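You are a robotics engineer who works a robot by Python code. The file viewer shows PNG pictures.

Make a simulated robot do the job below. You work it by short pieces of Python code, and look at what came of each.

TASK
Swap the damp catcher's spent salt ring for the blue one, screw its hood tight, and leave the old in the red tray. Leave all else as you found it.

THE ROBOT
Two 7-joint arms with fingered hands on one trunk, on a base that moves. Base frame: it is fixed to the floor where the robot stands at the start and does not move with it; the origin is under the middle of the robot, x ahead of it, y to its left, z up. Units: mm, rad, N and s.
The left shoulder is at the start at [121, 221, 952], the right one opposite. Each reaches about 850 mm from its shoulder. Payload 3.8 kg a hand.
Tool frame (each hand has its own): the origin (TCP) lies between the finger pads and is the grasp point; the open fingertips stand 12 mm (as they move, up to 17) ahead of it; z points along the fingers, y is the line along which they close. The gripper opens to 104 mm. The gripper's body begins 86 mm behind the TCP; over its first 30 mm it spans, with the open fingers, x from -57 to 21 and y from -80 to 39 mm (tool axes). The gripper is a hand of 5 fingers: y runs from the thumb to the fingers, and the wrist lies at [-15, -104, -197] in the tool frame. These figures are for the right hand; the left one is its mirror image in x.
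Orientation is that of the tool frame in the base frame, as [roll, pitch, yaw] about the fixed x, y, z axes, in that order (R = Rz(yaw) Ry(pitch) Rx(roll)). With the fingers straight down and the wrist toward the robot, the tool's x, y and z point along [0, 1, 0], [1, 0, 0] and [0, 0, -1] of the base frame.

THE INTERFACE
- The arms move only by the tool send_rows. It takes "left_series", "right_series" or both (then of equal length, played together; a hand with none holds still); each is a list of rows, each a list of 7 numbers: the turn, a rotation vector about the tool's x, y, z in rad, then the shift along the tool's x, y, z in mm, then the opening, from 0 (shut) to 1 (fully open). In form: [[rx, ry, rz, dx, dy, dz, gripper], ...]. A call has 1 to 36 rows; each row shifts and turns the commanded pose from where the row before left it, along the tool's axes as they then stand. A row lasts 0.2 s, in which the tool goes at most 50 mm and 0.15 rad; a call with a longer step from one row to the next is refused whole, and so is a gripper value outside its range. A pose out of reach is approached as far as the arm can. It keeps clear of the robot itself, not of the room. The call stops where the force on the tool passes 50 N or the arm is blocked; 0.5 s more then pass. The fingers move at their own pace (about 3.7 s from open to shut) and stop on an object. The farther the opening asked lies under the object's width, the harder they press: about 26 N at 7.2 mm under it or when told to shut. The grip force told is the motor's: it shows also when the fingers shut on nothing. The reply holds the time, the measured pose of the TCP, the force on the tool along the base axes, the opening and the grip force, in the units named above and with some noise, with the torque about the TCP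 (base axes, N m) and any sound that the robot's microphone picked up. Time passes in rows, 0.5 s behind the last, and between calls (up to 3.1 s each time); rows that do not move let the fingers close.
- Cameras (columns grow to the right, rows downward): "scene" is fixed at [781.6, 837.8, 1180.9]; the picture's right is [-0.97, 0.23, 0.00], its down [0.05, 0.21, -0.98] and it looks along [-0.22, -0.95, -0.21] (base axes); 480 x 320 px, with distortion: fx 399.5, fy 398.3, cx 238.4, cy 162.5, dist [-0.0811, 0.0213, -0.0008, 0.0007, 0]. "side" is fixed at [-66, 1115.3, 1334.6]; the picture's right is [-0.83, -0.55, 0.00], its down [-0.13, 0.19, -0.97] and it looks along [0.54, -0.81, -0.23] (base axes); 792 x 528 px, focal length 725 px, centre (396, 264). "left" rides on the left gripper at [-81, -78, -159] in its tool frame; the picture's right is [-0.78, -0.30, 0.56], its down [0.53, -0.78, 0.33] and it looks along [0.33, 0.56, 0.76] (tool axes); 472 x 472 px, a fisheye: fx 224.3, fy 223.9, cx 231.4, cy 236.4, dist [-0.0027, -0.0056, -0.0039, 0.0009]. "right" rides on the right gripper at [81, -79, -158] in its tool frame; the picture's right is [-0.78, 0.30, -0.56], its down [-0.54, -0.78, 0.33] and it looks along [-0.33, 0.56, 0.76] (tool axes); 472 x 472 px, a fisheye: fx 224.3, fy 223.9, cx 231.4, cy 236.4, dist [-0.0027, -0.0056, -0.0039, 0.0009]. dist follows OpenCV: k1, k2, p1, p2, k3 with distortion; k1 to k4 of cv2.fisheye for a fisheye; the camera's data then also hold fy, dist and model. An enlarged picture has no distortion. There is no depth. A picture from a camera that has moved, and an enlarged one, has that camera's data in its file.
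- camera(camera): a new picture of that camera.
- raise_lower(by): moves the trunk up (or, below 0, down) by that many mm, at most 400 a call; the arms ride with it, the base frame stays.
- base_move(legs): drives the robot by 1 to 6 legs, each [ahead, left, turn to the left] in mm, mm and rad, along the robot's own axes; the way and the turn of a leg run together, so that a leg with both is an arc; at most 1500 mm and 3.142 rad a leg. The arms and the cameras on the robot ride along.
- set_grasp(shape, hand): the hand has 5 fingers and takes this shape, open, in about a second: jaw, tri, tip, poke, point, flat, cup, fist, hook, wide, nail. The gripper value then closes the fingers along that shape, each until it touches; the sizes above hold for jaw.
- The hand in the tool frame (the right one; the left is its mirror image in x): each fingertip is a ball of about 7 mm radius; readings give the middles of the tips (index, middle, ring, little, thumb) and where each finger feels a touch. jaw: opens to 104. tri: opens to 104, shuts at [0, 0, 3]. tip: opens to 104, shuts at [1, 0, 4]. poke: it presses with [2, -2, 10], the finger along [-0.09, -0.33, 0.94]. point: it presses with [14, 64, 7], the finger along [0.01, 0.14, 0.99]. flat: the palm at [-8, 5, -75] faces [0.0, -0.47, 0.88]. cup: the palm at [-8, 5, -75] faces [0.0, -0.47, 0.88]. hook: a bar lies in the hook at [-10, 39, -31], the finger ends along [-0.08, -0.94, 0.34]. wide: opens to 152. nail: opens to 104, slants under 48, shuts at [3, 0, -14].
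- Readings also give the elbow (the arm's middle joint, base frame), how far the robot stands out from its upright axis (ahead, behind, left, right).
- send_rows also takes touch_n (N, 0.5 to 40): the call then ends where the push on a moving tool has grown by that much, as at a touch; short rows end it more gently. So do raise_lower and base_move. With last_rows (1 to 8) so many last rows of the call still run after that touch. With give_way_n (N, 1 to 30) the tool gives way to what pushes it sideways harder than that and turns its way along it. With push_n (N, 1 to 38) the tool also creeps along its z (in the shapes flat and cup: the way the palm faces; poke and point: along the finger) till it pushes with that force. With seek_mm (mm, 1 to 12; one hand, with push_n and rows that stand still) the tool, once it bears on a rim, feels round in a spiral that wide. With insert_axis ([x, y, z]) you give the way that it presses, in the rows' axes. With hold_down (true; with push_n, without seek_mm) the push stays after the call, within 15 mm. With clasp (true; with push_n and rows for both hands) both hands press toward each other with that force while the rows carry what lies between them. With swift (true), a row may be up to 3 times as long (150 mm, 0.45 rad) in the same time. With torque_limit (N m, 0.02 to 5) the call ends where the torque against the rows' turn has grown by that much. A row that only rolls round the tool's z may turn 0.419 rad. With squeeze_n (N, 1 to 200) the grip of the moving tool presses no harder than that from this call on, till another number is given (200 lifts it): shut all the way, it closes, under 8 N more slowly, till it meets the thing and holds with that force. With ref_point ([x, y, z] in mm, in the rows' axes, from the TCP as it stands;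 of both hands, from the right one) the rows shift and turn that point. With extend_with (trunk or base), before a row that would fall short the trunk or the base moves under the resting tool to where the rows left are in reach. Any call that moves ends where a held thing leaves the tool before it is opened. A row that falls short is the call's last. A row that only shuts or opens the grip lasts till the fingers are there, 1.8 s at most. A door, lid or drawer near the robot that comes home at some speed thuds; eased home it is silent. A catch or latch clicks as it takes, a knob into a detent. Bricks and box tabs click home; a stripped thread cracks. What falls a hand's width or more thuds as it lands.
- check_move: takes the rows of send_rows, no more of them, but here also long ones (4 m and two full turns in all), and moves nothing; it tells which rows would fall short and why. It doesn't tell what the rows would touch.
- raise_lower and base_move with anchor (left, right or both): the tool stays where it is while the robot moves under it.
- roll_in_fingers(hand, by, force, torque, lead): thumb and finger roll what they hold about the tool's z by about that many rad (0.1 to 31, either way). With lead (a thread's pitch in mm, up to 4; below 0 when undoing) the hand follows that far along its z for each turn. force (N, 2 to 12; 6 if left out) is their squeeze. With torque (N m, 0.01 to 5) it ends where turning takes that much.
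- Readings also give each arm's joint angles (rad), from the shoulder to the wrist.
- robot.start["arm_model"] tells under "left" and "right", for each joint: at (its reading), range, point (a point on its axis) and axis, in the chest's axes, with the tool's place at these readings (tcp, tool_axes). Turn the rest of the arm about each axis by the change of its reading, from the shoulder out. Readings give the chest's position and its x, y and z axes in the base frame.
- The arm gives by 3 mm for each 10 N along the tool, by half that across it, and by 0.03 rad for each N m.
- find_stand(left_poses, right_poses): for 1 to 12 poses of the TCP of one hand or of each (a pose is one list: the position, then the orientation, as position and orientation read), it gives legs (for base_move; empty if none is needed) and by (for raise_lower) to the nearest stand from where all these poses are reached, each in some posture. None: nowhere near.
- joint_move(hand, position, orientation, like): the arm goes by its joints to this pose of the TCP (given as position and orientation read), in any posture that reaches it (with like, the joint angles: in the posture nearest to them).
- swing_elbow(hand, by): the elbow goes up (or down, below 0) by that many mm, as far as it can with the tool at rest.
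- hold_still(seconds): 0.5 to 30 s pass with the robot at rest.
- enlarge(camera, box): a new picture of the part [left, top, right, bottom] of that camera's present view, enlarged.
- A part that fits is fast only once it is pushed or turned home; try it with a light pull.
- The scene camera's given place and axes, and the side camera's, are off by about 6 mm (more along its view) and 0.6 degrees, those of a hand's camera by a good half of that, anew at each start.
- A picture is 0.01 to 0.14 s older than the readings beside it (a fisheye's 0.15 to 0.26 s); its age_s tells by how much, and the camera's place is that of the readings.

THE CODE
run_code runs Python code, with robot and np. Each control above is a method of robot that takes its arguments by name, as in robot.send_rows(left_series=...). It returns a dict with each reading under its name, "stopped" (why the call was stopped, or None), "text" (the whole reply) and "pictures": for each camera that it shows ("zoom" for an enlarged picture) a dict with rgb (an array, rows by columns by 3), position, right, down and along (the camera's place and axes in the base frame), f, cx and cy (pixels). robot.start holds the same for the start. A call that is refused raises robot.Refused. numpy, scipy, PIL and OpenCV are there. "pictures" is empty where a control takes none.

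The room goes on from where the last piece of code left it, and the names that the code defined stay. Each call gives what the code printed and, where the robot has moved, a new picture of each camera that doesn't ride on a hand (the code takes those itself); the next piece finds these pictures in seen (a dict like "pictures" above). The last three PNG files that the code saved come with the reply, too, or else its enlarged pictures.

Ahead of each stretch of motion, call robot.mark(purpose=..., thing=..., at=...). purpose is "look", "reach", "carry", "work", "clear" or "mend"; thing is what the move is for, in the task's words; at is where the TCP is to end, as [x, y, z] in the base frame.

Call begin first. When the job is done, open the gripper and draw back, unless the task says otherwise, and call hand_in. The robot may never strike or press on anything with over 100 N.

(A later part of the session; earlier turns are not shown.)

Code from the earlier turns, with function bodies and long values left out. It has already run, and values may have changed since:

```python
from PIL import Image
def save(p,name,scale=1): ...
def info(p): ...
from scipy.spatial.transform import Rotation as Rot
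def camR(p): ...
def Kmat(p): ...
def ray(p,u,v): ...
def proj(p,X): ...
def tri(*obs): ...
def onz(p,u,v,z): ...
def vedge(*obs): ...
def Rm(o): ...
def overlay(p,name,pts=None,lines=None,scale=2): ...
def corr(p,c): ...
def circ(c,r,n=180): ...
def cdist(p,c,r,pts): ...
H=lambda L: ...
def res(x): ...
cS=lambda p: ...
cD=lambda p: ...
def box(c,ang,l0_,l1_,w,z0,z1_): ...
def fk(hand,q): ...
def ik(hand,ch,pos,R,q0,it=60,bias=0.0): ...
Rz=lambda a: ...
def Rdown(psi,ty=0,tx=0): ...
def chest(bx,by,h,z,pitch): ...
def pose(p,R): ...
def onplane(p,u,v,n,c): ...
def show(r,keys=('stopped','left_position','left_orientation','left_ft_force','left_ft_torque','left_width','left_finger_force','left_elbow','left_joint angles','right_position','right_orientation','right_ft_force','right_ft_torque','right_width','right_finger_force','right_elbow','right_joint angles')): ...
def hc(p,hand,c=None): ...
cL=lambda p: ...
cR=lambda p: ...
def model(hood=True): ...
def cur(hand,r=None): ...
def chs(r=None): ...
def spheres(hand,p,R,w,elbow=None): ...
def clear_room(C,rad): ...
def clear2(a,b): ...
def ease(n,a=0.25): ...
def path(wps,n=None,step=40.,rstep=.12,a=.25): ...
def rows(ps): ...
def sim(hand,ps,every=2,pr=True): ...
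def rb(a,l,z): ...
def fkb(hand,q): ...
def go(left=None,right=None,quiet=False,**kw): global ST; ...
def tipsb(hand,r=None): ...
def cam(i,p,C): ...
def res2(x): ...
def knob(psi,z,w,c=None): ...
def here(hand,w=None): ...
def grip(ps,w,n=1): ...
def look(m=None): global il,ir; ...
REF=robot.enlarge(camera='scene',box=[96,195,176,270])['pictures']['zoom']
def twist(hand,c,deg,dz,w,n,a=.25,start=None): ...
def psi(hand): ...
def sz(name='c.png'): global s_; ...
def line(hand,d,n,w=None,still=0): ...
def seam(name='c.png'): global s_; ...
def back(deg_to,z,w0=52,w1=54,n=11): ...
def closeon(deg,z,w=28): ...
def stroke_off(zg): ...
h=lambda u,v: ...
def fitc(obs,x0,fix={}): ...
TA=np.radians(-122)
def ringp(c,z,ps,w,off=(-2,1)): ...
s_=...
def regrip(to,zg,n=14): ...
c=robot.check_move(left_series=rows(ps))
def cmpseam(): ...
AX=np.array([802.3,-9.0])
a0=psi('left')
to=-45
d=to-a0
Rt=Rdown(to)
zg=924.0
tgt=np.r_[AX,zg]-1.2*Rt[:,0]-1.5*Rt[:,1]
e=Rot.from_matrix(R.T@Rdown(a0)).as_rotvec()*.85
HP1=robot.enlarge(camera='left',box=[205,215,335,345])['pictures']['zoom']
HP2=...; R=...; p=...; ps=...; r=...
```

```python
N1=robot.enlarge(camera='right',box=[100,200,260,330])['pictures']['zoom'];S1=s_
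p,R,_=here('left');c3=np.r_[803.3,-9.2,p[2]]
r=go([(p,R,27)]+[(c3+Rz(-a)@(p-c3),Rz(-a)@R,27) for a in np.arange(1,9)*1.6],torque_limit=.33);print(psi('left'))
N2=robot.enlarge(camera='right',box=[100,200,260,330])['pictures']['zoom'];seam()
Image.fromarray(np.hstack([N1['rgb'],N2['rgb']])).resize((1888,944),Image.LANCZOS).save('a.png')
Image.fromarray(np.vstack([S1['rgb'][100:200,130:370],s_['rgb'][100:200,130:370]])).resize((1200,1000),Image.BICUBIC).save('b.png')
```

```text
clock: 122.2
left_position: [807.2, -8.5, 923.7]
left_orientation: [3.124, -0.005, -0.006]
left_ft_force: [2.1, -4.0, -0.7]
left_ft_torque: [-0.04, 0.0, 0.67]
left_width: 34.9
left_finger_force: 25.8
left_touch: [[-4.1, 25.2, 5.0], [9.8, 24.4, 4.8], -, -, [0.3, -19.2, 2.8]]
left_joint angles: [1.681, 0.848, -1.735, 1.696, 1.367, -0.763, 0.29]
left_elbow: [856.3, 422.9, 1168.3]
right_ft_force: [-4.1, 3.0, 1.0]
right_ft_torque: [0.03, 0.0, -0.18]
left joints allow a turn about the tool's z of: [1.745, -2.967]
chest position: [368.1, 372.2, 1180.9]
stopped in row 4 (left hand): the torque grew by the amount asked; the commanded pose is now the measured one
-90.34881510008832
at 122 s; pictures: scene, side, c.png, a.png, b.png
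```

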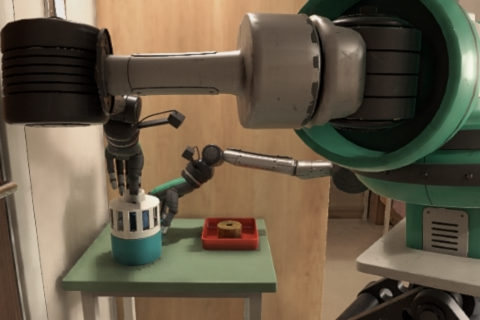

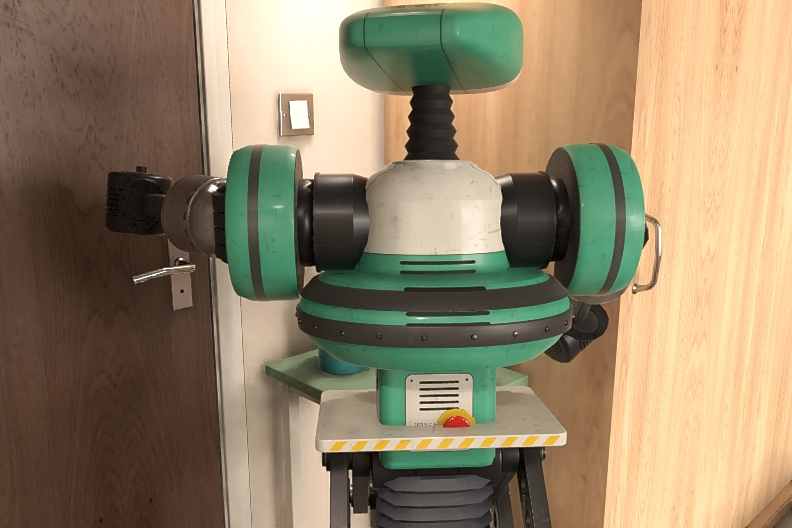

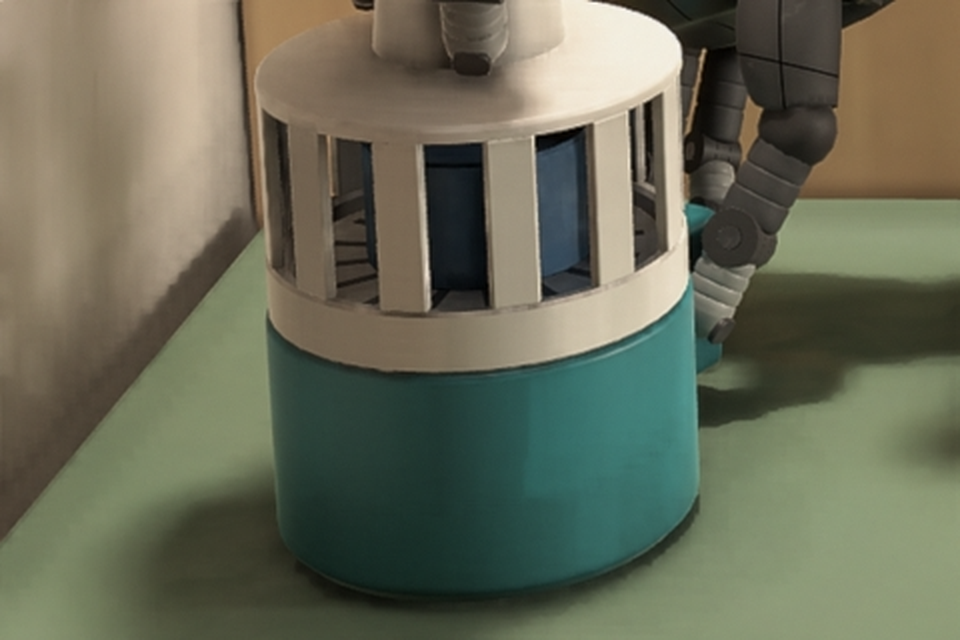

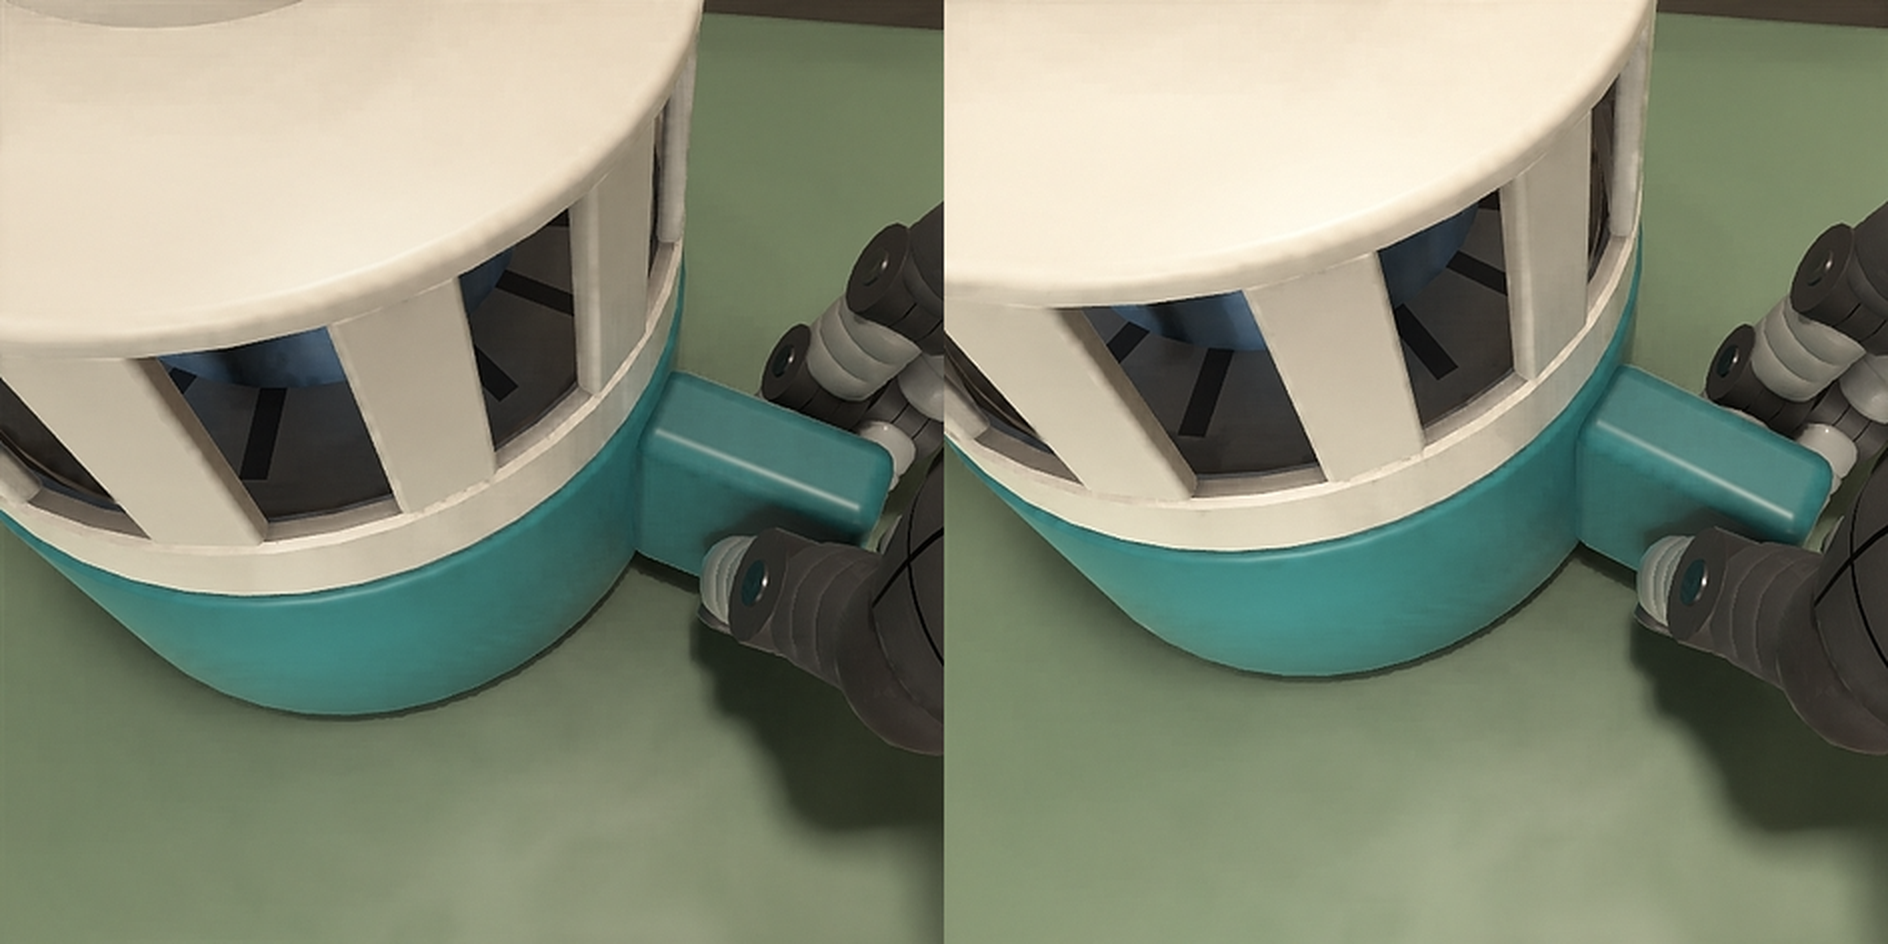

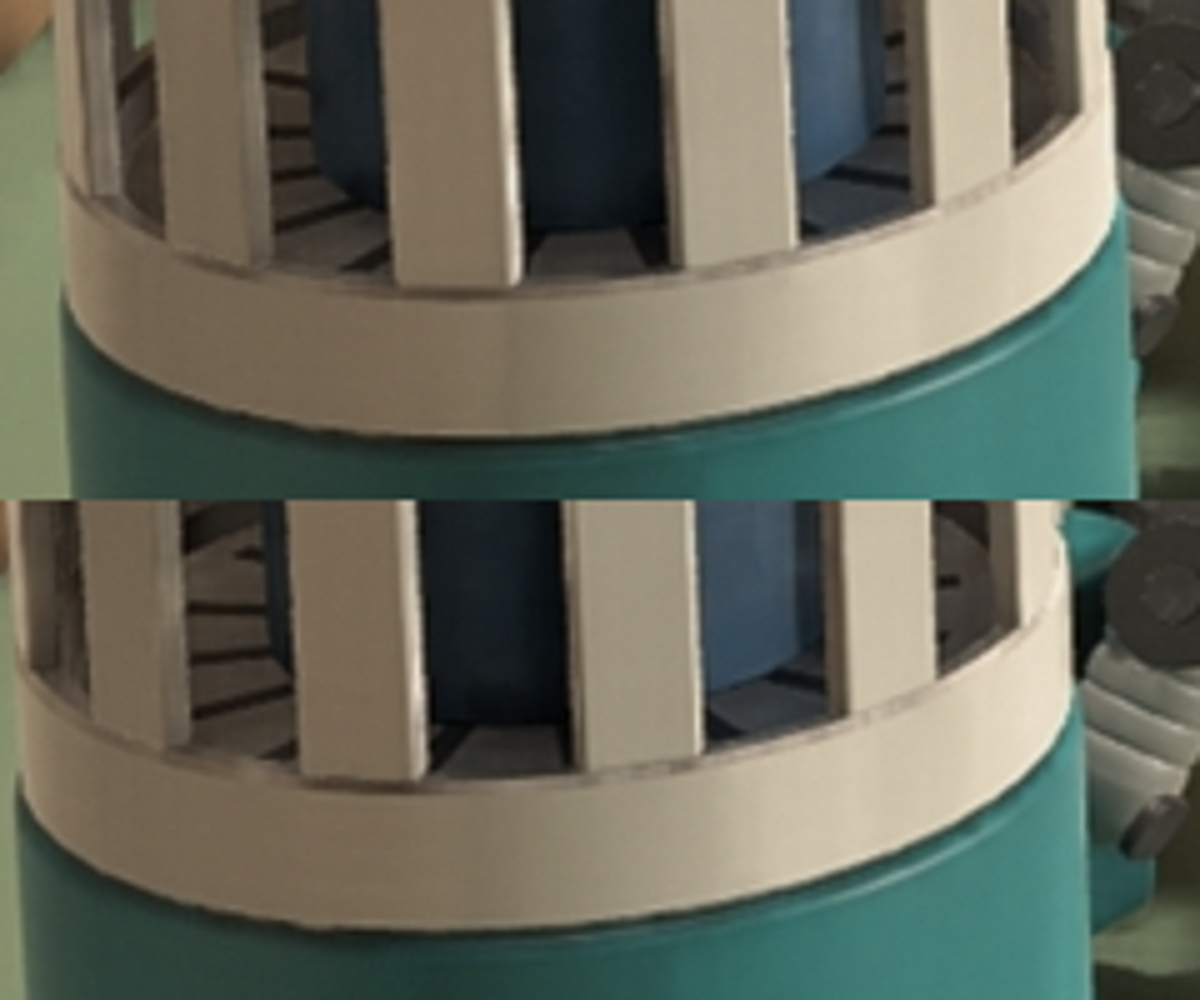

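```python
p,R,_=here('left');pr_,Rr_,_=here('right')
pL=[(p,R,27)]+[(p,R,62)]*5+path([(p,R,62),(p+[0,0,40],R,66),(np.array([785,110,1030.]),Rdown(-72),70)],n=12,a=.35)
out=np.array([np.cos(TA),np.sin(TA),0])
pR=[(pr_,Rr_,0)]*3+[(pr_,Rr_,42)]*6+path([(pr_,Rr_,42),(pr_+[0,0,55]+10*out,Rr_,42),(np.array([660,-70,925.]),Rdown(-36,20),42)],n=9,a=.35)
print(len(pL),len(pR));sl=sim('left',pL,9);sr=sim('right',pR,4);print(min(clear2(a,b) for a,b in zip(sl,sr)))
c=robot.check_move(left_series=rows(pL),right_series=rows(pR));print(c['text'][:80])
if 'fall short' not in c['text']:
    robot.mark(purpose='clear',thing='damp catcher',at=[785,110,1030])
    r=go(pL,pR);CAT=np.array([809,-15.1]);TA=np.radians(-125)
    il=robot.camera(camera='left')['pictures']['left'];overlay(cL(il),'a.png',lines=model())
    s_=robot.enlarge(camera='scene',box=[90,160,285,290])['pictures']['zoom'];save(s_,'b.png',2);seam()
```

```text
19 19
l 0 [807.  -8. 924.] [ 1.65  0.85 -1.7   1.7   1.36 -0.78  0.28] 0.0 [ 858.  423. 1167.] {'wall': 78, 'ward': 214, 'table': 98}
l 9 [807.  -8. 950.] [ 1.46  0.85 -1.38  1.71  1.29 -0.96  0.23] 0.0 [ 855.  427. 1135.] {'wall': 81, 'ward': 200, 'table': 124}
l 18 [ 785.  110. 1030.] [ 1.37  1.17 -1.07  2.22  1.19 -1.31  0.7 ] 0.0 [ 857.  521. 1149.] {'wall': 101, 'ward': 312, 'table': 204}
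r 0 [762. -76. 814.] [ 0.8   0.15 -0.66  1.19  0.84 -0.96  0.25] 0.0 [318.  29. 967.] {'wall': 148, 'ward': 72, 'table': -9}
r 4 [762. -76. 814.] [ 0.79  0.14 -0.64  1.19  0.82 -0.97  0.24] 0.0 [319.  32. 966.] {'wall': 137, 'ward': 72, 'table': -9}
r 8 [762. -76. 814.] [ 0.79  0.13 -0.62  1.19  0.81 -0.98  0.23] 0.0 [320.  34. 965.] {'wall': 137, 'ward': 72, 'table': -9}
r 12 [759. -83. 856.] [ 0.82  0.15 -0.59  1.26  0.81 -1.07  0.27] 0.0 [320.  25. 973.] {'wall': 138, 'ward': 64, 'table': 17}
r 16 [678. -74. 922.] [ 0.73  0.35 -0.56  1.74  0.73 -1.33  0.5 ] 0.0 [257.   9. 965.] {'wall': 218, 'ward': 75, 'table': 86}
r 18 [660. -70. 925.] [ 0.71  0.39 -0.55  1.82  0.72 -1.36  0.53] 0.0 [242.   9. 963.] {'wall': 236, 'ward': 77, 'table': 90}
61
every row is in reach
left fingertips at the last pose, as now bent (base frame)
clock: 129.2
left_position: [784.2, 111.5, 1030.3]
left_orientation: [-3.14, 0.0, 0.29]
left_ft_force: [0.0, 0.3, -0.6]
left_ft_torque: [0.0, 0.01, 0.04]
left_width: 67.9
left_finger_force: 0.0
left_joint angles: [1.904, 1.218, -1.649, 2.217, 1.302, -1.124, 0.726]
left_elbow: [855.7, 534.7, 1204.5]
right_position: [660.8, -69.5, 925.8]
right_orientation: [-3.138, -0.35, 0.944]
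right_ft_force: [-0.1, -0.2, 0.1]
right_ft_torque: [-0.02, -0.01, -0.03]
right_width: 42.2
right_finger_force: 0.1
right_joint angles: [0.757, 0.454, -0.623, 1.815, 0.771, -1.321, 0.576]
right_elbow: [236.2, -4.7, 980.4]
left joints allow a turn about the tool's z of: [3.491, -2.618]
right joints allow a turn about the tool's z of: [2.793, -2.269]
chest position: [368.1, 372.3, 1180.9]
at 129 s; pictures: scene, side, a.png, b.png, c.png
```

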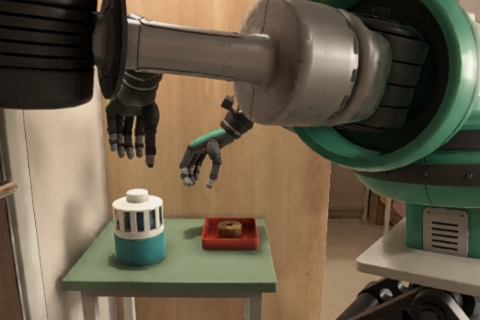

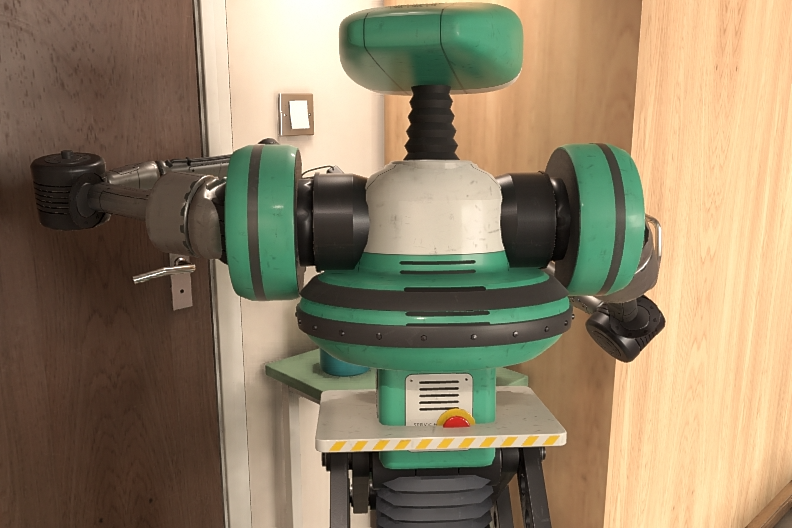

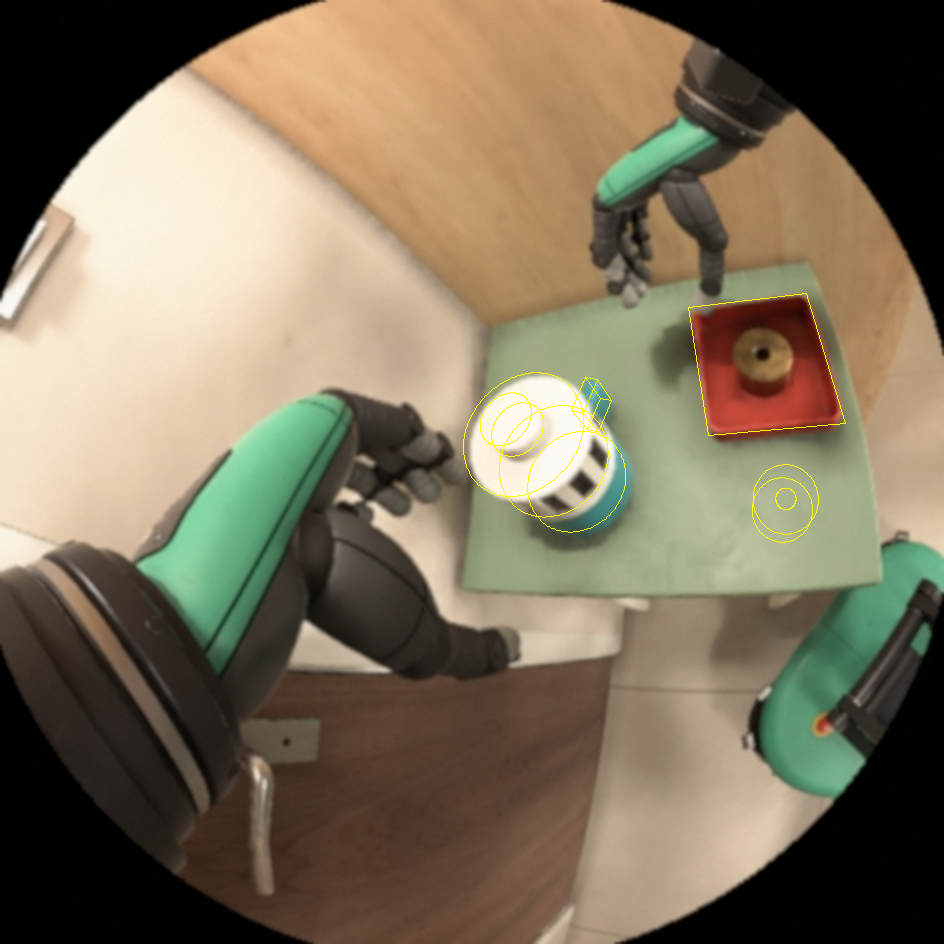

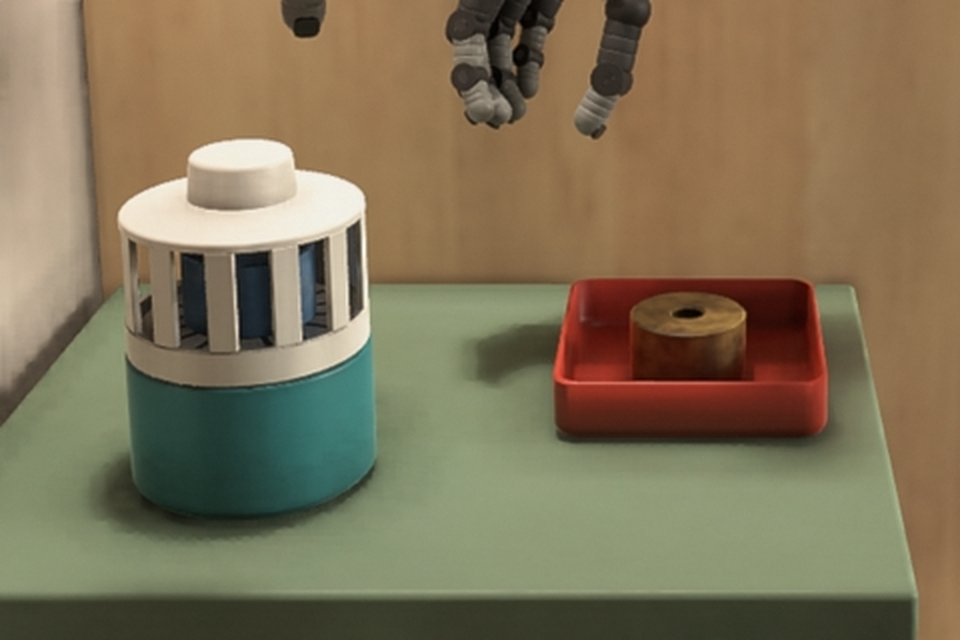

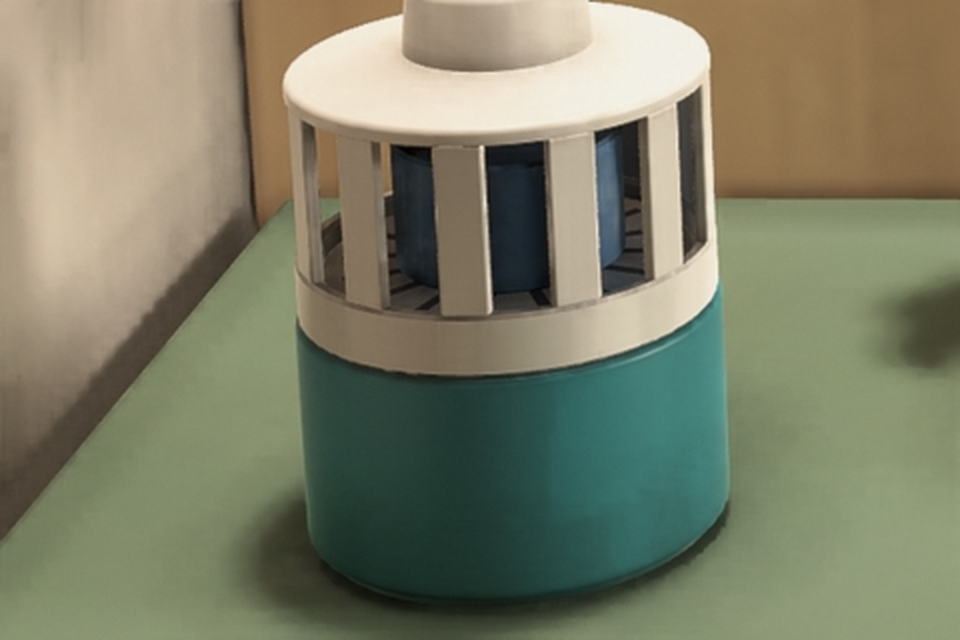

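Request:
hand_in()

```text
Handed in.
```

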